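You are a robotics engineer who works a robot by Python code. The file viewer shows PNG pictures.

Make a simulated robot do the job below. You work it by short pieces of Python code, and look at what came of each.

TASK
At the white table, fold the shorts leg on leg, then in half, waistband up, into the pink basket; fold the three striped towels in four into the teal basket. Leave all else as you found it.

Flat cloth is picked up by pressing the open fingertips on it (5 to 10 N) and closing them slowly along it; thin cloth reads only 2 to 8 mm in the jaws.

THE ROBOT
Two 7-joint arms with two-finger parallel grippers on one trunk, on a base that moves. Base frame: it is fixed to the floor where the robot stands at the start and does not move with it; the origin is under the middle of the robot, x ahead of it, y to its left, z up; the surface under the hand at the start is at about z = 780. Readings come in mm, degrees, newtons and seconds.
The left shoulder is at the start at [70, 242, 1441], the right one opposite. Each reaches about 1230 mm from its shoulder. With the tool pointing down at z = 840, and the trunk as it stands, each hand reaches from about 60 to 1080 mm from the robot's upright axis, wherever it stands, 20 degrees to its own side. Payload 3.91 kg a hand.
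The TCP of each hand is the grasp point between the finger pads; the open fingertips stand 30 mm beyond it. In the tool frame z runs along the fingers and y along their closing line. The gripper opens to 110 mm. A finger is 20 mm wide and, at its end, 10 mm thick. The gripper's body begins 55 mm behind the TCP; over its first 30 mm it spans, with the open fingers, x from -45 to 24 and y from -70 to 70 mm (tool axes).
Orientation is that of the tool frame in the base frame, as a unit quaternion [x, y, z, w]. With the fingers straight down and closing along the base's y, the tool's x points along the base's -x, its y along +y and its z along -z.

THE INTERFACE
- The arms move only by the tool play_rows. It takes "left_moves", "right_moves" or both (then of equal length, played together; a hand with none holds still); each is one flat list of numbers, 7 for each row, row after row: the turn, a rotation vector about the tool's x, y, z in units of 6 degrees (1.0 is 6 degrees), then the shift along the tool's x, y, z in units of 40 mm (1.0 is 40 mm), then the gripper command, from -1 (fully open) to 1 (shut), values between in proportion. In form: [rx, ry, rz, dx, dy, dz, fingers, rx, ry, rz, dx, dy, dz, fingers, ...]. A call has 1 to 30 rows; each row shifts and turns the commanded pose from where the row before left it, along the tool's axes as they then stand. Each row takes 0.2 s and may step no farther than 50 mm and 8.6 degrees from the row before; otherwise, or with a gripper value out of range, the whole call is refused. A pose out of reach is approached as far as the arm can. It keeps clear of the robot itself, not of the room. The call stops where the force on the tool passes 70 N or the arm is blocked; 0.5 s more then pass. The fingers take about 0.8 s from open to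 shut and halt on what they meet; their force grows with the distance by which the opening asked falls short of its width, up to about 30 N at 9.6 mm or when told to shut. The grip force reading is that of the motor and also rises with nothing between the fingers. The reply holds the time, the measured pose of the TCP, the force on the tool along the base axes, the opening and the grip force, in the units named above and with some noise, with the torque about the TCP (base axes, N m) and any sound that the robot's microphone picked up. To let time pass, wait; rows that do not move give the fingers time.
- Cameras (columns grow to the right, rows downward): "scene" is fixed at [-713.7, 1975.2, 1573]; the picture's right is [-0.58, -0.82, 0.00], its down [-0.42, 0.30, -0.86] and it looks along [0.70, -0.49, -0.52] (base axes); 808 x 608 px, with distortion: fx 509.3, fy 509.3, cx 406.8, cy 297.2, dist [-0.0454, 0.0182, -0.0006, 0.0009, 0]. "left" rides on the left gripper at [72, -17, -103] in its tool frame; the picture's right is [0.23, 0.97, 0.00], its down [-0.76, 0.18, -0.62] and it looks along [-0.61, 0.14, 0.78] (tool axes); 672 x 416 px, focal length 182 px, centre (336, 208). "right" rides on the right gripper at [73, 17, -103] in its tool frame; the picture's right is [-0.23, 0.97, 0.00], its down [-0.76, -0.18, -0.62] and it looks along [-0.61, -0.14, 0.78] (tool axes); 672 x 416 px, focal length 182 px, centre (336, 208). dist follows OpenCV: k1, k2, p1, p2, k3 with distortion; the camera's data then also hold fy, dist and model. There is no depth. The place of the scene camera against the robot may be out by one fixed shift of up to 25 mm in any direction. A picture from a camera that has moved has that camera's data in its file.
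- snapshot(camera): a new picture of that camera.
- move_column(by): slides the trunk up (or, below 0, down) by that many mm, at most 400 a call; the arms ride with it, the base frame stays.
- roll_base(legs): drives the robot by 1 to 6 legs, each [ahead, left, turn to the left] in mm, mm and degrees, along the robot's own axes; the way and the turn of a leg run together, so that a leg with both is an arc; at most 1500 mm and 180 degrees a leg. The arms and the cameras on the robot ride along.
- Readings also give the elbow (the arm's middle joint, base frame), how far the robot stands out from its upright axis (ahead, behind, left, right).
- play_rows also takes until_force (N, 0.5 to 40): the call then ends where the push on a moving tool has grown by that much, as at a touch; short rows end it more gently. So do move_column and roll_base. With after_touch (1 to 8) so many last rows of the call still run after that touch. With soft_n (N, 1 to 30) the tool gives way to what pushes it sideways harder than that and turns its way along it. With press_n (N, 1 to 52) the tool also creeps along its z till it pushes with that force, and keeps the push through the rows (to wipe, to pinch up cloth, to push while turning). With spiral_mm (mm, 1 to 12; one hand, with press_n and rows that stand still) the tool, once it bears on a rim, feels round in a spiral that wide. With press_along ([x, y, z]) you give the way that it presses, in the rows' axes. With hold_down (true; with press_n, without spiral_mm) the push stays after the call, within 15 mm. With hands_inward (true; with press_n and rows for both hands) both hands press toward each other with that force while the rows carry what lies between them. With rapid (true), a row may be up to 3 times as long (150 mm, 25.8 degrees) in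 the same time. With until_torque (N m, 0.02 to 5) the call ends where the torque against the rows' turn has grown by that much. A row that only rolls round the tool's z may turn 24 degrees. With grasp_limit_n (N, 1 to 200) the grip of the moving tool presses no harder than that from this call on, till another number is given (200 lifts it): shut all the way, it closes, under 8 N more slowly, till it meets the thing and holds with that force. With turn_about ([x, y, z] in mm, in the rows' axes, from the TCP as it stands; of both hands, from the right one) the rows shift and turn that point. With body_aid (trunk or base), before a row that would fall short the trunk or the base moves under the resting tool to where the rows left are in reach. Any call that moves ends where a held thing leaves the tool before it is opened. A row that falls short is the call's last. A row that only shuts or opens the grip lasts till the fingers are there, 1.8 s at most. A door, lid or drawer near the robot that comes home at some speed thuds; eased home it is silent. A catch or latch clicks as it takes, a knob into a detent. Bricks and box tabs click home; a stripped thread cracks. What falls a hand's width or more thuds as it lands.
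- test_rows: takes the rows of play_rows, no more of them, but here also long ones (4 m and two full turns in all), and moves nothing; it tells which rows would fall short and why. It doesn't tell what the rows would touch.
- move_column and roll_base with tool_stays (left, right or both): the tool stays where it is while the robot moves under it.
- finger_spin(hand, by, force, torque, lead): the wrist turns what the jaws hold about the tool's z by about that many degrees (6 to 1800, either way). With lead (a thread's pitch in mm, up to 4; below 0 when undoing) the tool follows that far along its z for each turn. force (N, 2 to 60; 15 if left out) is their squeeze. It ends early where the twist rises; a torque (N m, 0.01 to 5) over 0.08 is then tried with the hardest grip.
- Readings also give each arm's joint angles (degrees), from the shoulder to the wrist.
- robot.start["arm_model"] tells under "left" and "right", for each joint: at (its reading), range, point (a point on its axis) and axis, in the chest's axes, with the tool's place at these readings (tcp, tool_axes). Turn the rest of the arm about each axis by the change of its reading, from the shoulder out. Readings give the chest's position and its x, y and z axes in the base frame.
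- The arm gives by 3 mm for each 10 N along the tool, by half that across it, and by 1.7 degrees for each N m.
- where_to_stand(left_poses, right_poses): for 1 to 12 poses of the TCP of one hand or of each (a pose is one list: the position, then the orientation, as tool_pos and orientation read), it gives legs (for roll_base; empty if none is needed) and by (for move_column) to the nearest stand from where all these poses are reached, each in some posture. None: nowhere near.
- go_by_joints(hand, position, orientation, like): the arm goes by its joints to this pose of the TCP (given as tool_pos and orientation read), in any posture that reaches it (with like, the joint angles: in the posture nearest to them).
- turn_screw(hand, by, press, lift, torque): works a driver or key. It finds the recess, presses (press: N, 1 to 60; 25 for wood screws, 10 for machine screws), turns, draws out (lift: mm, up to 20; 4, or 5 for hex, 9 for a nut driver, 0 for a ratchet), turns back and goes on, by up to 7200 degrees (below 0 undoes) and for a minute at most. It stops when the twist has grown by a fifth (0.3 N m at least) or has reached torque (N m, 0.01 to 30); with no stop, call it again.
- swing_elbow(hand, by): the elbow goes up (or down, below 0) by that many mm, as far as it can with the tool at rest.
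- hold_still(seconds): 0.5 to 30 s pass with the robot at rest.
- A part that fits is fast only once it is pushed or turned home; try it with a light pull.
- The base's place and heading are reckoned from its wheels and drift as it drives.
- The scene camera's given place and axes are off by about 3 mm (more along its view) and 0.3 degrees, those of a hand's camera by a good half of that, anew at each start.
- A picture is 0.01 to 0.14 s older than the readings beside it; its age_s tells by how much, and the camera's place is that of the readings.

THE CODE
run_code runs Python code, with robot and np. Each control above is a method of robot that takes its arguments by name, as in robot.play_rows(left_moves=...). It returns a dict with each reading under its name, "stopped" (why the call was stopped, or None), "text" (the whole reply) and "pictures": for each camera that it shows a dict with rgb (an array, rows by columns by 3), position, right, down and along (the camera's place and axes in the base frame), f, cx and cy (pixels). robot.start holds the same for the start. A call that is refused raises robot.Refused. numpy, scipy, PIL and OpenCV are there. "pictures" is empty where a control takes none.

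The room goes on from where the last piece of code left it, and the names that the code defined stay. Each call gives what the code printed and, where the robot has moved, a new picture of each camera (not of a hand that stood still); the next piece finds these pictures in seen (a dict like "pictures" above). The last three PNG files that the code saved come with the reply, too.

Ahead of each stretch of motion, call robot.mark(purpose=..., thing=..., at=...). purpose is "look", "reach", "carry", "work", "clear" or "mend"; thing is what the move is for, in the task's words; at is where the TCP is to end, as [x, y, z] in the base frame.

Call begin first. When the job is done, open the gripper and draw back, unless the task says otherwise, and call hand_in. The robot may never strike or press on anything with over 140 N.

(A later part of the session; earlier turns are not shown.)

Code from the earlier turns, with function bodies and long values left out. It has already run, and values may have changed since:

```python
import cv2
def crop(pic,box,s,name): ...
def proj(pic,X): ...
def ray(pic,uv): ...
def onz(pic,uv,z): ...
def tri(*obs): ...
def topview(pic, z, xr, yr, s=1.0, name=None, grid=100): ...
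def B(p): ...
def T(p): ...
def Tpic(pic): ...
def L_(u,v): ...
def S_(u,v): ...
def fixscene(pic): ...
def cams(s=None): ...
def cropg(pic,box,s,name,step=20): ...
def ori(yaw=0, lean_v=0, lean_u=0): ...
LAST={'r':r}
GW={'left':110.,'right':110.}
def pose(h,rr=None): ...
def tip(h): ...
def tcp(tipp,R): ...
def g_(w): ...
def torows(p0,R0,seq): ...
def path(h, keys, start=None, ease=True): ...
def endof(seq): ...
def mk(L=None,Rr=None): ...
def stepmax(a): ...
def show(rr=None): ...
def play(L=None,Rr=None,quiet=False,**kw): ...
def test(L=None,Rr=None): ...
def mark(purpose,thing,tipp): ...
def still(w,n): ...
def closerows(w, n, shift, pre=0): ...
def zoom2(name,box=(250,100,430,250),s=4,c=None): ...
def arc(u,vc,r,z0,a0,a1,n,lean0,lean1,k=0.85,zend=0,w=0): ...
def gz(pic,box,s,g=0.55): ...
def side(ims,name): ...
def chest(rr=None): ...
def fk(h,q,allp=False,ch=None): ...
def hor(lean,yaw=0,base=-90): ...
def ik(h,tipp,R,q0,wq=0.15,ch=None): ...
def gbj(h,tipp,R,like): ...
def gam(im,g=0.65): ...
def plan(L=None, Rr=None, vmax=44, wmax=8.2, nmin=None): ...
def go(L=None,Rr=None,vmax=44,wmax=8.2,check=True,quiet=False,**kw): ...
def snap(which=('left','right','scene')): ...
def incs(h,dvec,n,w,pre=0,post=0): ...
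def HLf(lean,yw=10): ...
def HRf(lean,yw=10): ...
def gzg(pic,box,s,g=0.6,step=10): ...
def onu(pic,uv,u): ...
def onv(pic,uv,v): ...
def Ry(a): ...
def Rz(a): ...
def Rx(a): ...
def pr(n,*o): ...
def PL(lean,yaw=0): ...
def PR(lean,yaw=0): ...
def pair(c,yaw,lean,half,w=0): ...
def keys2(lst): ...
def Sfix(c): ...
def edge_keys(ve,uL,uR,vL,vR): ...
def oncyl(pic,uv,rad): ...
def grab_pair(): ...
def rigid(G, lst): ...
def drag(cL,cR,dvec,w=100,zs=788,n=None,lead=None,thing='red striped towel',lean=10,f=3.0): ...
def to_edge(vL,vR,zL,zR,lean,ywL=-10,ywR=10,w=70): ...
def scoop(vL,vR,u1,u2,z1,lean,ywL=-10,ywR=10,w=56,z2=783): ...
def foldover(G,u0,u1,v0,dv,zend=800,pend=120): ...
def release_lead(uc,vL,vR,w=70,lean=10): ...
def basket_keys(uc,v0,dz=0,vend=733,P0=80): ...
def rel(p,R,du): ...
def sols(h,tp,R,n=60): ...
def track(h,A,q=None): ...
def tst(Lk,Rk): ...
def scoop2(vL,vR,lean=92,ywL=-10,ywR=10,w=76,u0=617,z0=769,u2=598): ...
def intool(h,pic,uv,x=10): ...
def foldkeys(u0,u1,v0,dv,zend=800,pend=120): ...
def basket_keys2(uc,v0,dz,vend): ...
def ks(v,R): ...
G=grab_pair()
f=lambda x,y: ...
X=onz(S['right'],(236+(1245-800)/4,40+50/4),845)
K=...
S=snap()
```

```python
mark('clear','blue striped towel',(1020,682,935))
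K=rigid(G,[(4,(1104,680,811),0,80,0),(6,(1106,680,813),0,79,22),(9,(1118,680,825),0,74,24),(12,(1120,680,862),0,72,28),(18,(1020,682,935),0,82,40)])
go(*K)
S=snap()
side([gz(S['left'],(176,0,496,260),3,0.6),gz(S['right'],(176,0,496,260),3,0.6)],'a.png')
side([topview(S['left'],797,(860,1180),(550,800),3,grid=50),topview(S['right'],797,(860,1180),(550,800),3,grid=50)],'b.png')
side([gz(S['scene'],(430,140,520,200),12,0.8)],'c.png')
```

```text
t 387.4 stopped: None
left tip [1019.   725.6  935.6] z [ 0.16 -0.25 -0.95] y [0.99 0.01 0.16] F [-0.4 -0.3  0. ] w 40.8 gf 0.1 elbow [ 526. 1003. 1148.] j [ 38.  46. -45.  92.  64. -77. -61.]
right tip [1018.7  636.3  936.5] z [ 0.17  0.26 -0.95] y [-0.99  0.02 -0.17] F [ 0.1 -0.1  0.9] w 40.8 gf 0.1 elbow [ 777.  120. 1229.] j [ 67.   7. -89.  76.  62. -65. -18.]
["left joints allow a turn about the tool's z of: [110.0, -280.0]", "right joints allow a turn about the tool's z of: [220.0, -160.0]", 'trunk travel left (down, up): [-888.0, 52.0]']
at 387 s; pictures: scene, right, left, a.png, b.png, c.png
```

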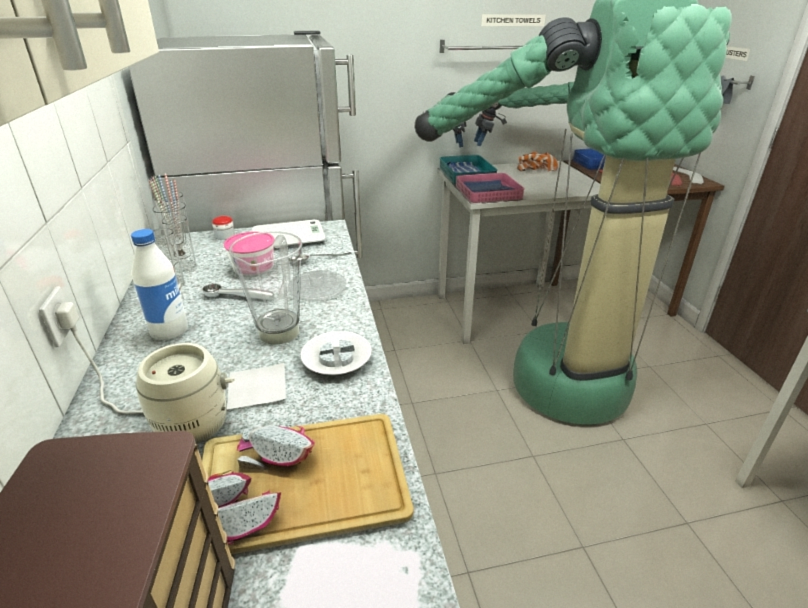

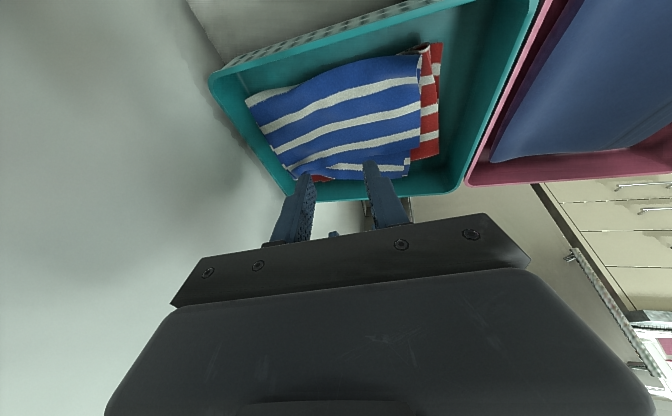

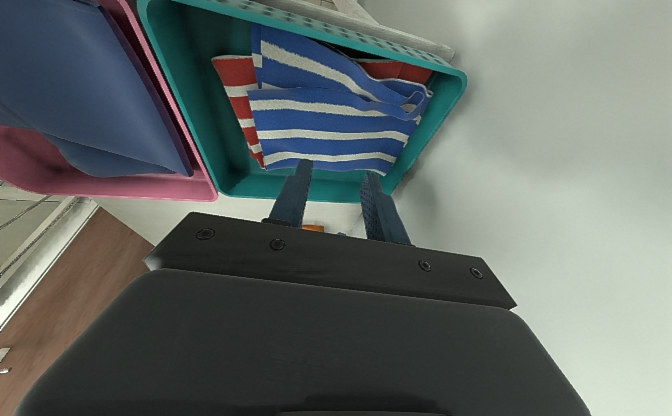

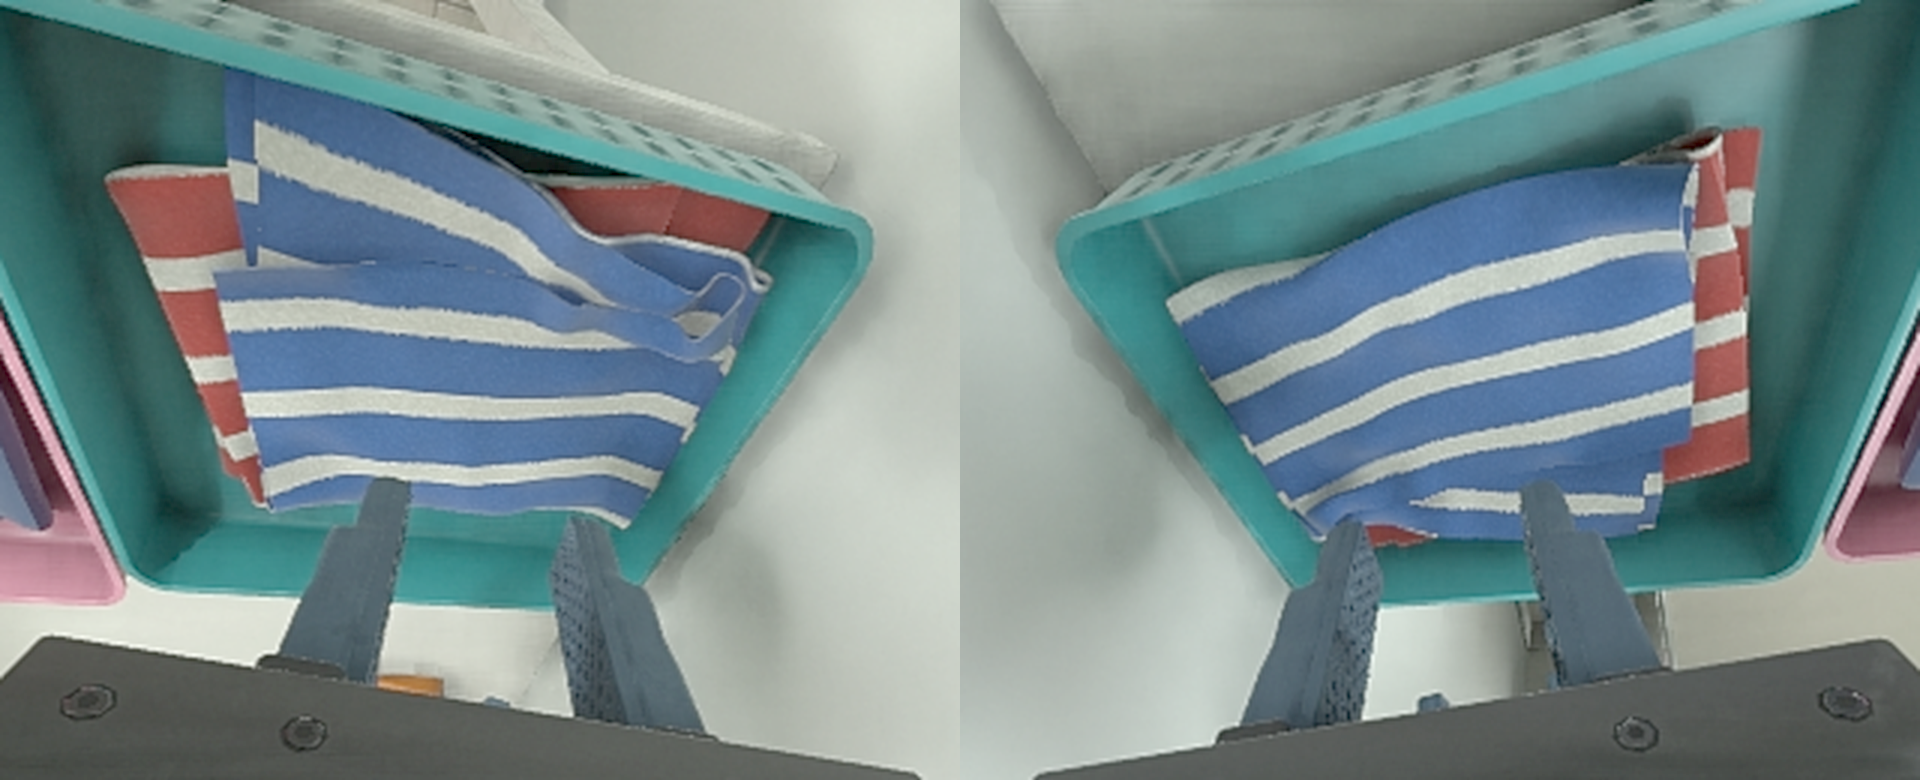

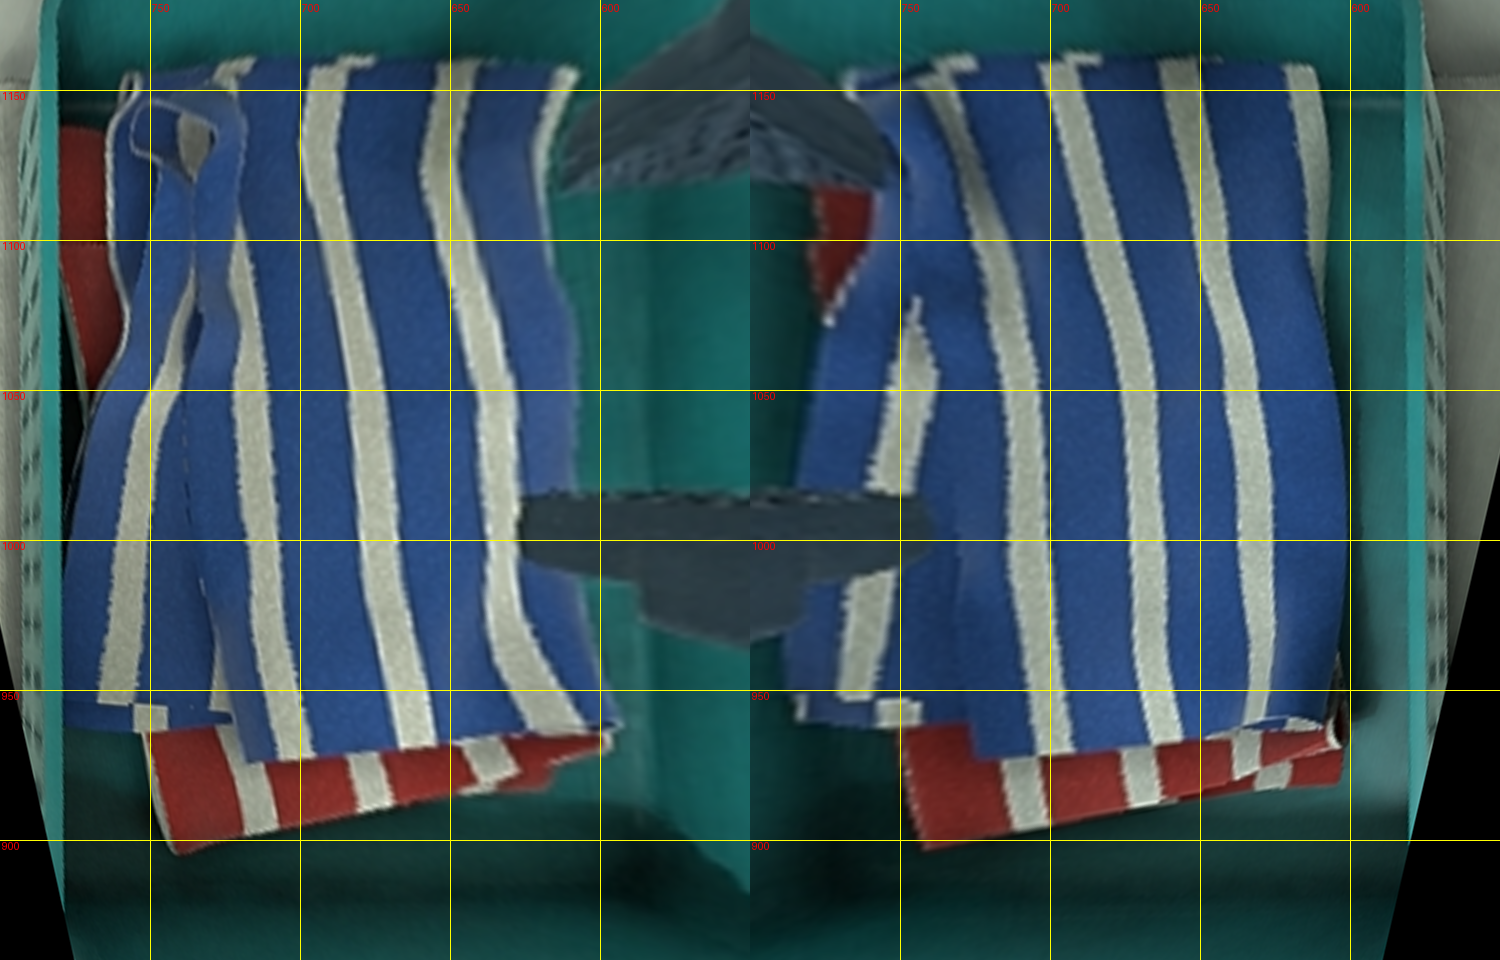

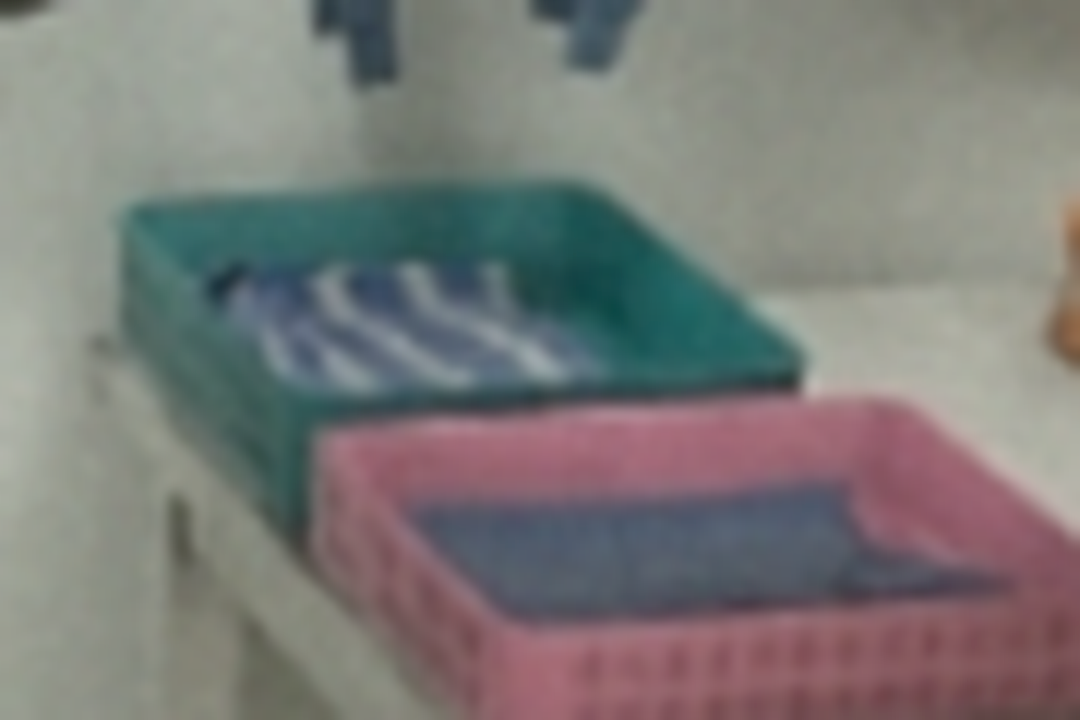

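```python
fl=lambda x,y:(176+x/3,y/3)
for n,a,b in (('corner',(215,272),(730,443)),('s1',(224,317),(731,398)),('s2',(246,406),(732,318)),('s3',(262,475),(725,241)),('inner s1',(257,141),(684,503)),('under s1',(231,181),(702,484)),('red corner',(107,178),(788,461)),('ff s3',(655,480),(257,393)),('ff s2',(695,418),(295,452))):
    pr(n,(S['left'],fl(*a)),(S['right'],fl(*b)))
# height map of the top ply by plane sweep
from scipy.ndimage import uniform_filter
def sweep(pa,pb,ur,vr,zs,s=1.0,win=11):
    cs=[]
    for z in zs:
        A=np.asarray(topview(pa,z,ur,vr,s,grid=0),float);Bm=np.asarray(topview(pb,z,ur,vr,s,grid=0),float)
        fa=A/(A.sum(2,keepdims=True)+20);fb=Bm/(Bm.sum(2,keepdims=True)+20)
        cs.append(uniform_filter(np.abs(fa-fb).sum(2),win))
    return np.array(cs)
def stripes(pic,u,z,vr):
    vs=np.arange(vr[0],vr[1],0.5);X=np.stack([np.full_like(vs,u),vs,np.full_like(vs,z)],-1);m=proj(pic,X).astype(np.float32)
    c=cv2.remap(pic['rgb'],m[None,:,0],m[None,:,1],cv2.INTER_LINEAR)[0].astype(float);w=(c[:,0]/(c[:,2]+1)>0.75)&(c[:,0]/(c[:,1]+1)<1.2)&(c.sum(1)>200)
    e=np.flatnonzero(np.diff(np.r_[0,w,0]));return [(vs[a]+vs[min(b,len(vs)-1)])/2 for a,b in zip(e[::2],e[1::2]) if b-a>6]
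cl,cr=S['left']['position'],S['right']['position'];print(cl.round(),cr.round())
for u in (945,965,990,1030,1070,1110):
    a=stripes(S['left'],u,797,(595,735));b=stripes(S['right'],u,797,(595,735));o=[]
    for x,y in zip(a[:3],b[:3]):
        X,e=tri((S['left'],proj(S['left'],[u,x,797])),(S['right'],proj(S['right'],[u,y,797])));o.append(X[1:].round(1))
    print(u,np.round(a),np.round(b),o)
side([gz(S['right'],(390,35,460,105),12,0.6)],'a.png')
```

```text
corner [928.2 721.1 804.4] 0.6
s1 [928.3 700.9 797.4] 0.1
s2 [932.9 661.7 799.8] 0.0
s3 [939.3 628.6 808.4] 1.0
inner s1 [946.5 762.7 799.5] 0.3
under s1 [937.5 749.9 799.7] 0.2
red corner [896.7 742.1 798.1] 0.0
ff s3 [1152.8  653.5  805.9] 0.3
ff s2 [1155.9  692.5  801.9] 0.2
[ 982.  829. 1042.] [ 982.  532. 1041.]
945 [619. 664. 706. 727.] [632. 664. 701.] [array([627.4, 807.1]), array([663.6, 797.2]), array([703.7, 793.1])]
965 [629. 668. 710.] [630. 667. 704.] [array([629.4, 797.8]), array([667.5, 796.2]), array([707.2, 791.8])]
990 [633. 674. 712.] [632. 668. 707.] [array([632.1, 795.6]), array([670.3, 792. ]), array([709.8, 793.1])]
1030 [634. 676. 716.] [633. 670. 708.] [array([633.7, 796. ]), array([672.8, 792. ]), array([712.7, 791.1])]
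1070 [640. 682. 717.] [639. 674. 714.] [array([639.5, 796.4]), array([677.9, 791.1]), array([715.6, 794.6])]
1110 [651. 690.] [611. 648. 685. 723.] [array([623.4, 759.5]), array([667.2, 755.9])]
at 387 s; pictures: a.png
```

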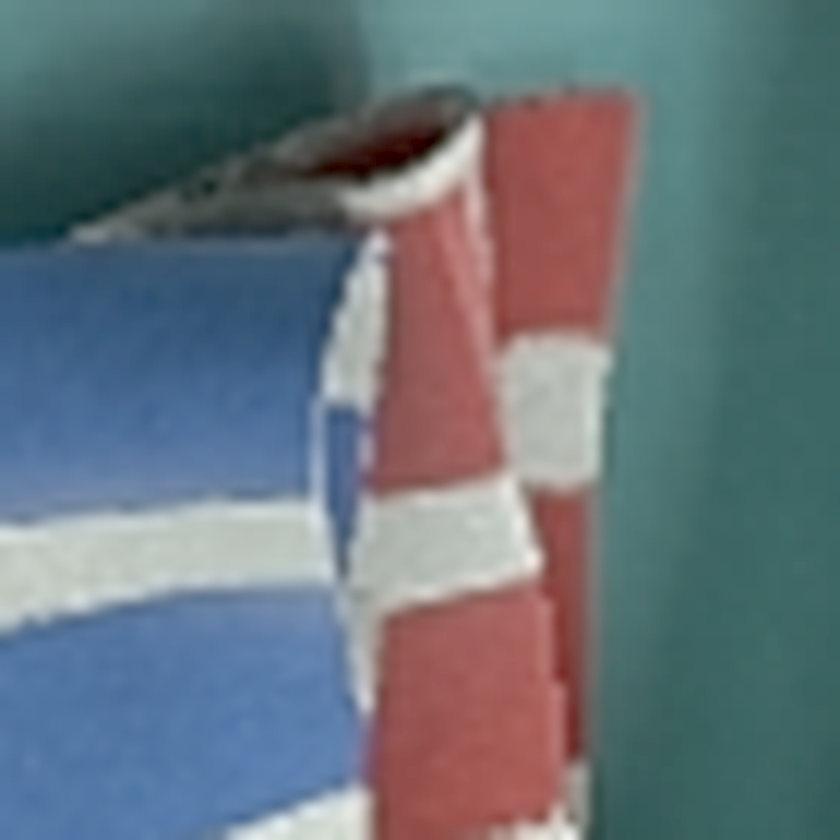

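```python
mark('mend','blue striped towel',(968,707,797))
DL=ori(yaw=-90,lean_v=4)
go([(5,(985,712,880),ori(yaw=-90,lean_v=8),34),(11,(968,707,800),DL,32)],[(5,(1005,560,960),PR(8,8),50),(11,(975,420,985),PR(6,0),60)],quiet=True)
rr=robot.play_rows(left_moves=closerows(32,7,0,pre=5),press_n=4.5);LAST['r']=rr;GW['left']=0;show()
S=snap()
side([gz(S['left'],(236,80,436,250),5,0.55)],'a.png')
side([gz(S['right'],(0,0,672,416),2,0.7)],'b.png')
```

```text
t 394.6 stopped: None
left tip [969.3 705.8 791.8] z [ 0.01 -0.07 -1.  ] y [ 1.   -0.    0.01] F [-0.8 -0.3  4.7] w 8.2 gf 24.0 elbow [ 530.  963. 1106.] j [ 35.  41. -53.  86.  55. -80. -58.]
right tip [974.6 420.1 985.1] z [ 0.1   0.   -0.99] y [-0.99  0.   -0.1 ] F [ 0.  -0.1  1.1] w 59.8 gf 0.1 elbow [ 764.  -44. 1290.] j [ 73.  25. -92.  96.  67. -80. -16.]
["left joints allow a turn about the tool's z of: [120.0, -280.0]", 'trunk travel left (down, up): [-888.0, 52.0]']
at 395 s; pictures: scene, right, left, a.png, b.png
```

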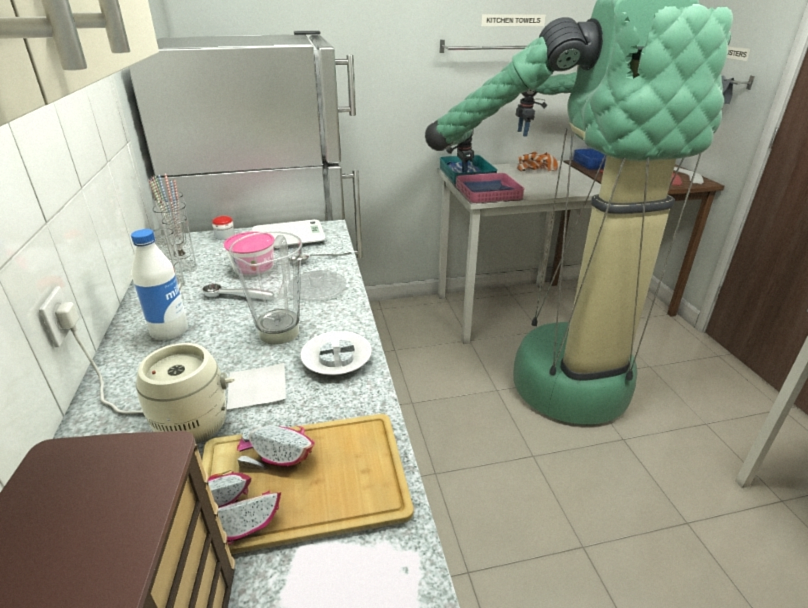

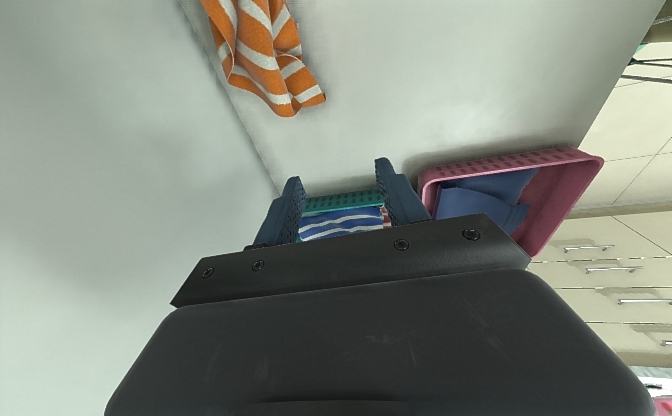

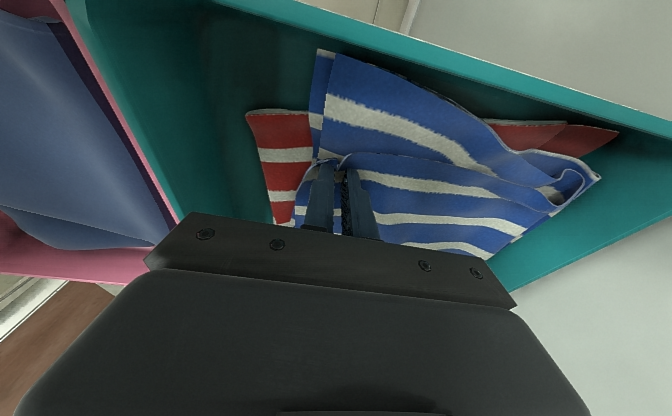

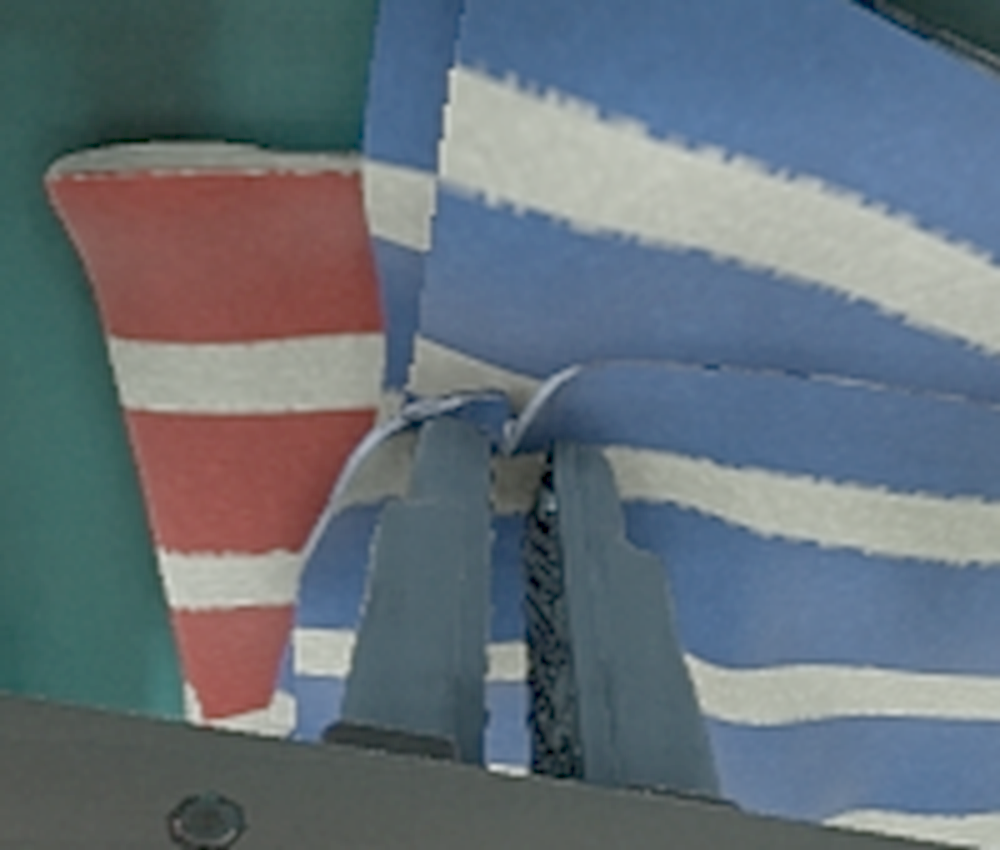

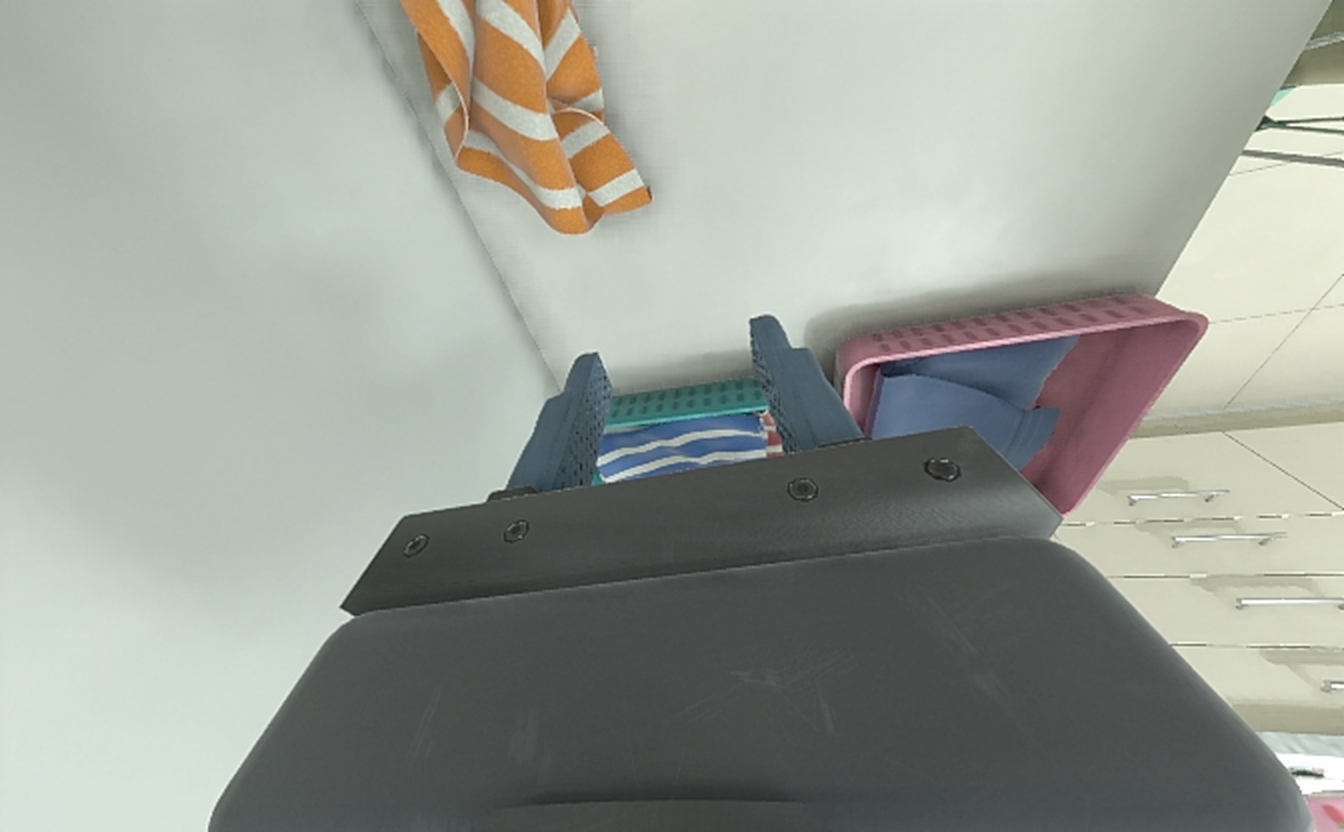

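```python
mark('mend','blue striped towel',(964,752,801))
go([(3,(969,710,802),DL,0),(7,(966,738,806),DL,0),(10,(964,752,802),ori(yaw=-90,lean_v=0),0)],None)
S=snap()
side([gz(S['left'],(216,20,656,280),3,0.55)],'a.png')
side([topview(S['left'],797,(860,1180),(550,820),3,grid=50)],'b.png')
```

```text
t 396.9 stopped: None
left tip [963.6 752.5 800.7] z [-0.    0.01 -1.  ] y [ 1.  0. -0.] F [-0.2  0.   0.3] w 2.0 gf 5.7 elbow [ 521.  984. 1122.] j [ 36.  44. -54.  87.  54. -82. -58.]
right tip [974.6 420.1 985.1] z [ 0.1   0.   -0.99] y [-0.99  0.   -0.1 ] F [-0.   0.1  1.1] w 59.8 gf 0.1 elbow [ 764.  -45. 1291.] j [ 73.  25. -92.  96.  67. -80. -16.]
["left joints allow a turn about the tool's z of: [120.0, -280.0]", 'trunk travel left (down, up): [-888.0, 52.0]']
at 397 s; pictures: scene, left, a.png, b.png
```

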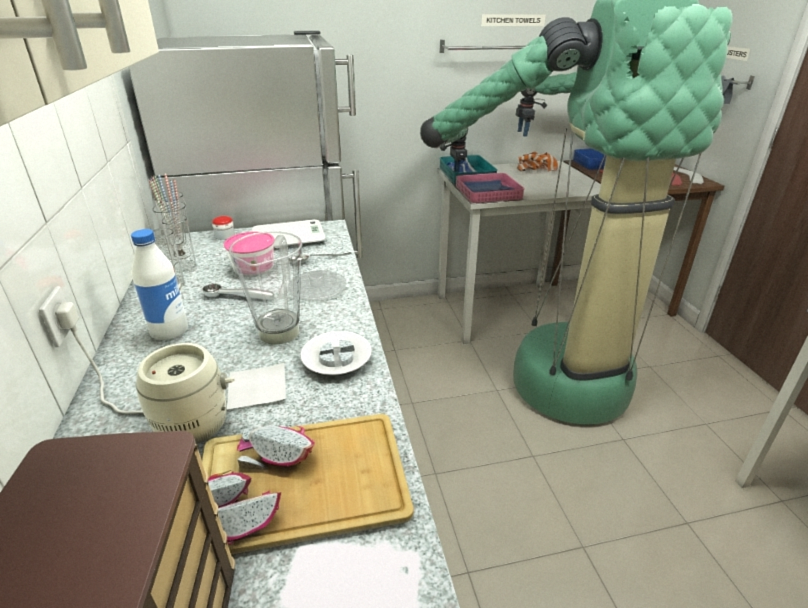

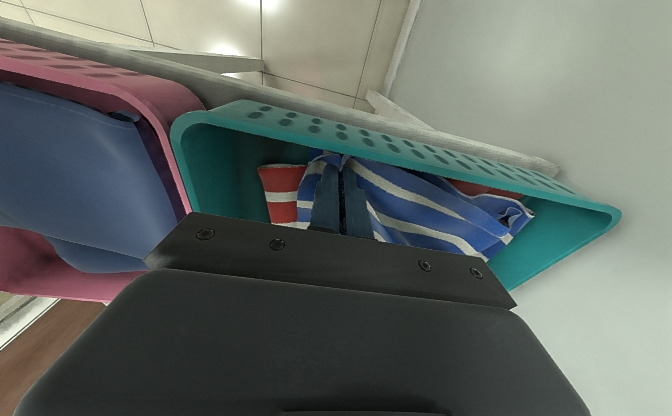

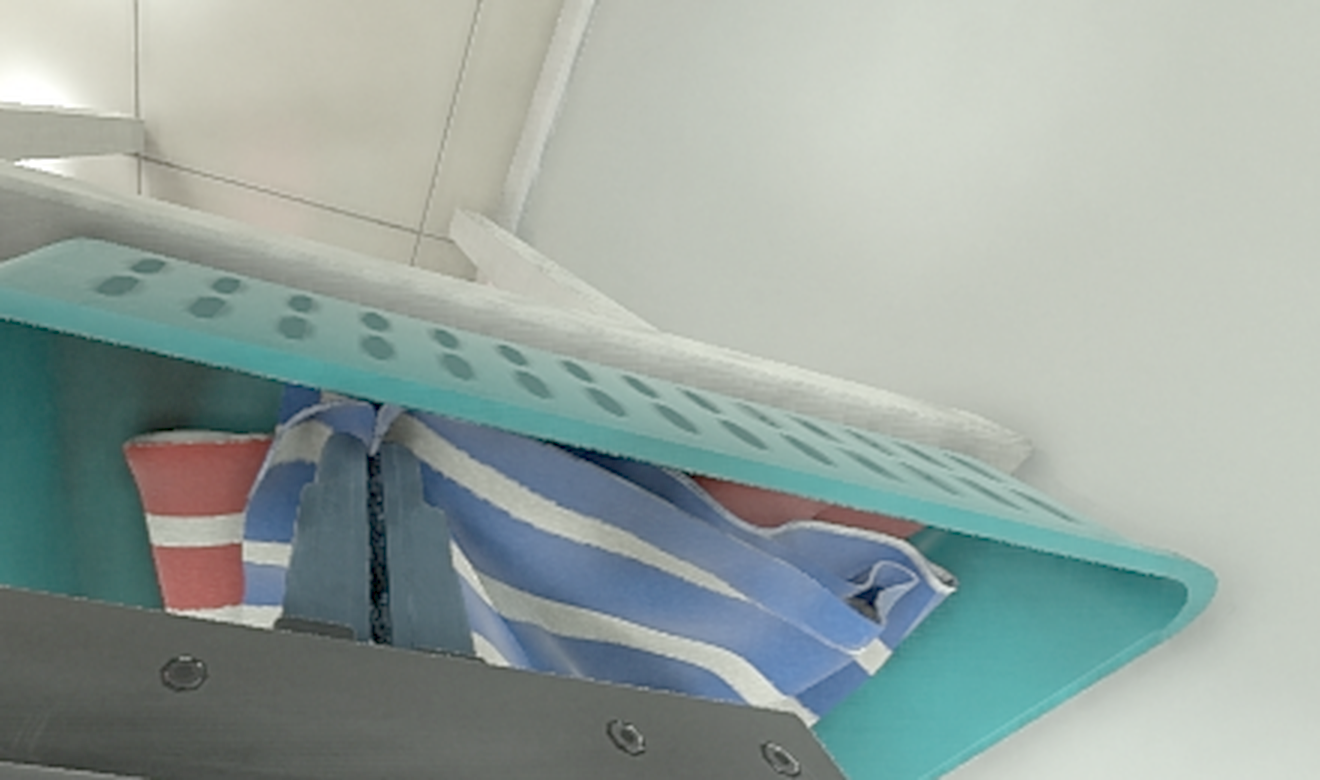

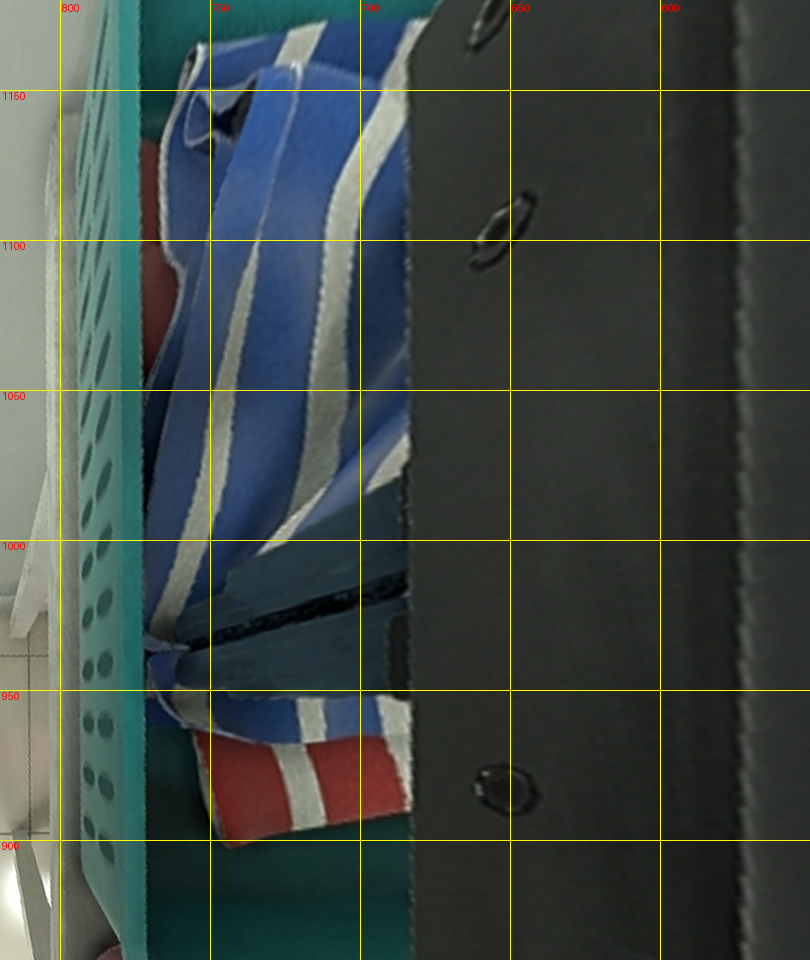

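```python
mark('clear','blue striped towel',(1000,650,945))
D0=ori(yaw=-90)
go([(3,(964,752,798),D0,32),(7,(966,746,850),D0,40),(13,(1000,650,945),D0,50)],None)
S=snap()
side([gz(S['left'],(196,0,516,260),4,0.6)],'a.png')
side([topview(S['left'],797,(860,1180),(550,820),3,grid=50)],'b.png')
side([gz(S['scene'],(430,140,520,200),12,0.8)],'c.png')
```

```text
t 399.9 stopped: None
left tip [1000.8  650.4  945.1] z [-0. -0. -1.] y [ 1.  0. -0.] F [-0.7  0.   0. ] w 50.3 gf 0.1 elbow [ 589.  947. 1143.] j [ 44.  38. -53.  93.  56. -96. -50.]
right tip [974.9 420.1 985.3] z [ 0.1   0.   -0.99] y [-0.99  0.   -0.1 ] F [0.  0.  1.2] w 59.8 gf 0.0 elbow [ 765.  -44. 1291.] j [ 73.  25. -92.  96.  67. -80. -16.]
["left joints allow a turn about the tool's z of: [130.0, -250.0]", 'trunk travel left (down, up): [-888.0, 52.0]']
at 400 s; pictures: scene, left, a.png, b.png, c.png
```

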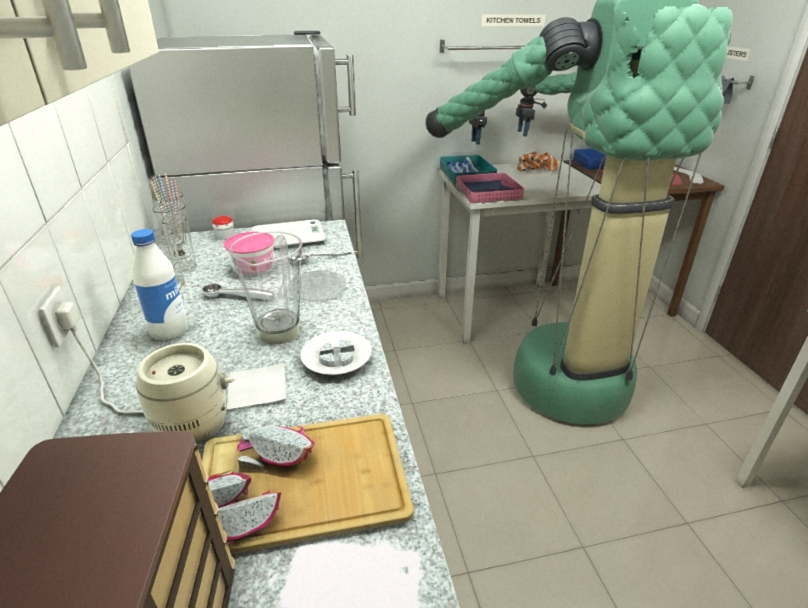

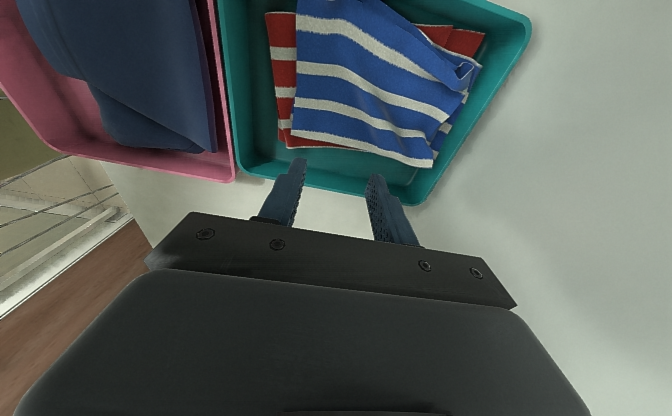

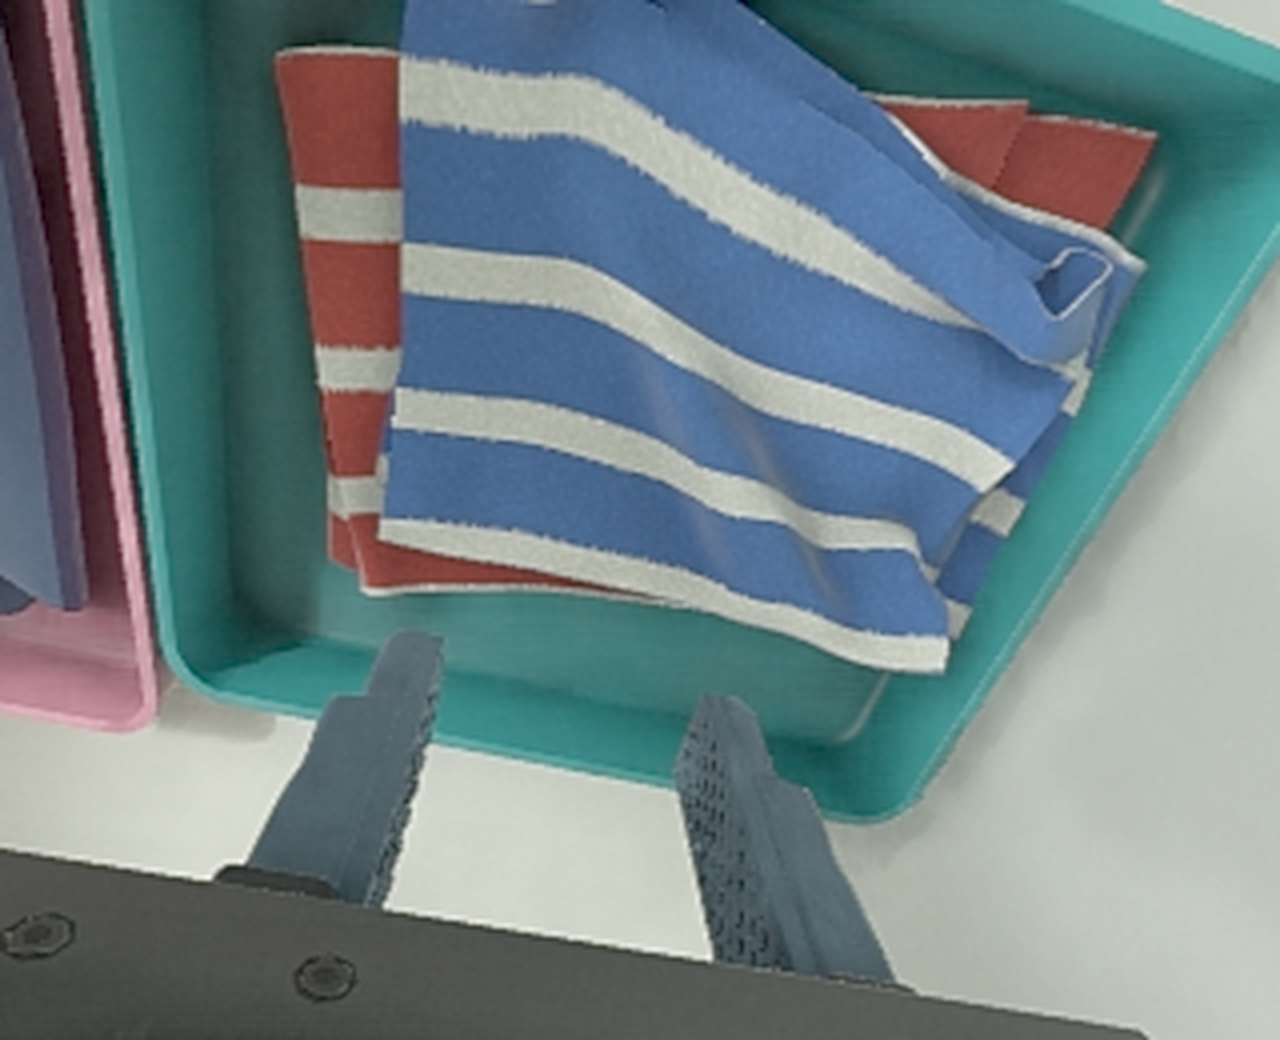

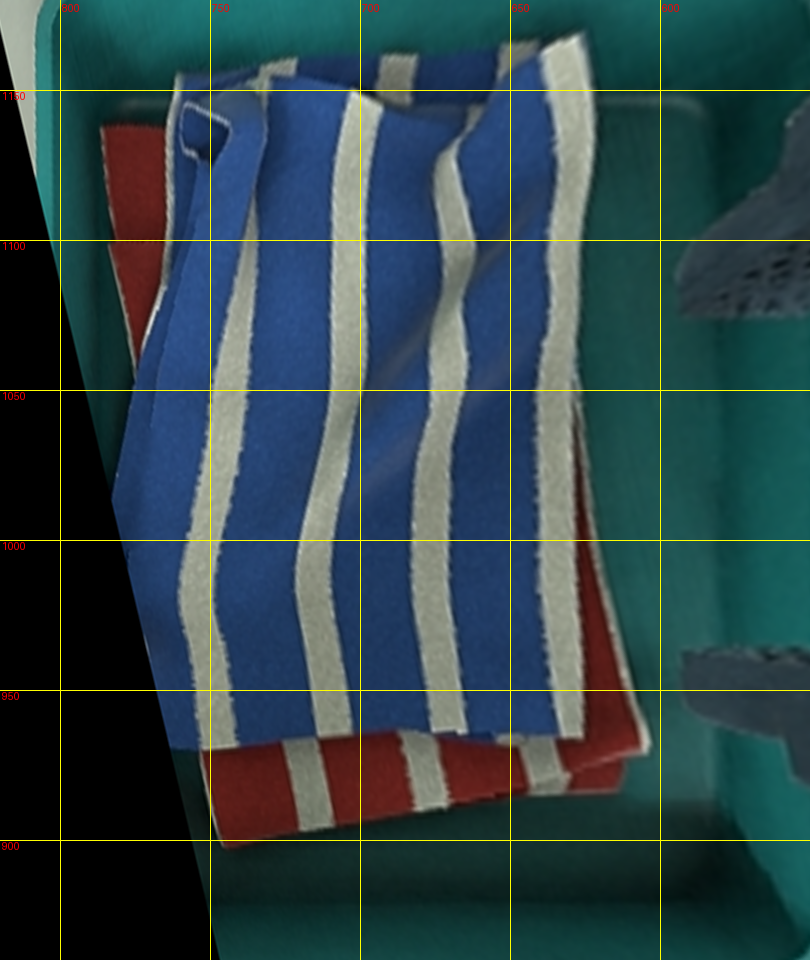

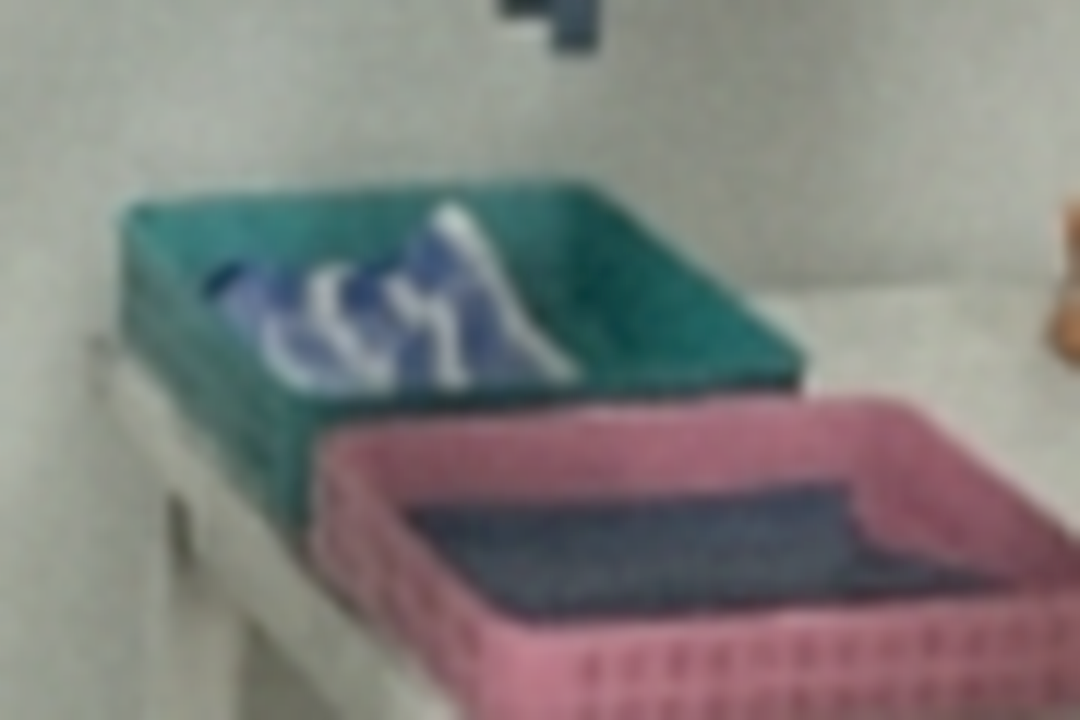

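```python
mark('mend','blue striped towel',(1120,640,797))
Dp=PL(25)
go([(6,(1112,640,880),Dp,10),(9,(1130,638,835),Dp,0),(13,(1126,638,801),Dp,0)],None,quiet=True)
rr=robot.play_rows(left_moves=incs('left',(-10,0,0),3,0,pre=3),press_n=3.0);LAST['r']=rr;show()
mark('clear','blue striped towel',(1030,560,950))
go([(4,(1108,636,850),Dp,10),(11,(1030,560,950),PL(8),50)],None)
S=snap()
side([gz(S['left'],(196,0,516,260),4,0.6)],'a.png')
side([gz(S['scene'],(430,140,520,200),12,0.8)],'c.png')
```

```text
t 404.4 stopped: None
left tip [1118.6  637.1  796.9] z [ 0.42 -0.   -0.91] y [0.91 0.   0.42] F [-0.3  0.2  0.7] w 0.0 gf 23.6 elbow [ 589.  886. 1088.] j [ 40.  31. -55.  76.  34. -62. -52.]
right tip [974.9 420.  985.4] z [ 0.1   0.   -0.99] y [-0.99  0.   -0.1 ] F [ 0.2 -0.   0.7] w 59.8 gf 0.0 elbow [ 765.  -44. 1291.] j [ 73.  25. -92.  96.  67. -80. -16.]
["left joints allow a turn about the tool's z of: [160.0, -230.0]", 'trunk travel left (down, up): [-888.0, 52.0]']
t 407.3 stopped: None
left tip [1029.4  560.4  949.8] z [ 0.14  0.   -0.99] y [ 0.99 -0.    0.14] F [-0.7  0.2  0. ] w 50.3 gf 0.0 elbow [ 617.  893. 1122.] j [ 45.  32. -54.  94.  47. -93. -45.]
right tip [975.  420.  985.3] z [ 0.1   0.   -0.99] y [-0.99  0.   -0.1 ] F [0.  0.  0.6] w 59.8 gf 0.0 elbow [ 765.  -44. 1291.] j [ 73.  25. -92.  96.  67. -80. -15.]
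["left joints allow a turn about the tool's z of: [140.0, -250.0]", 'trunk travel left (down, up): [-888.0, 52.0]']
at 407 s; pictures: scene, left, a.png, c.png
```

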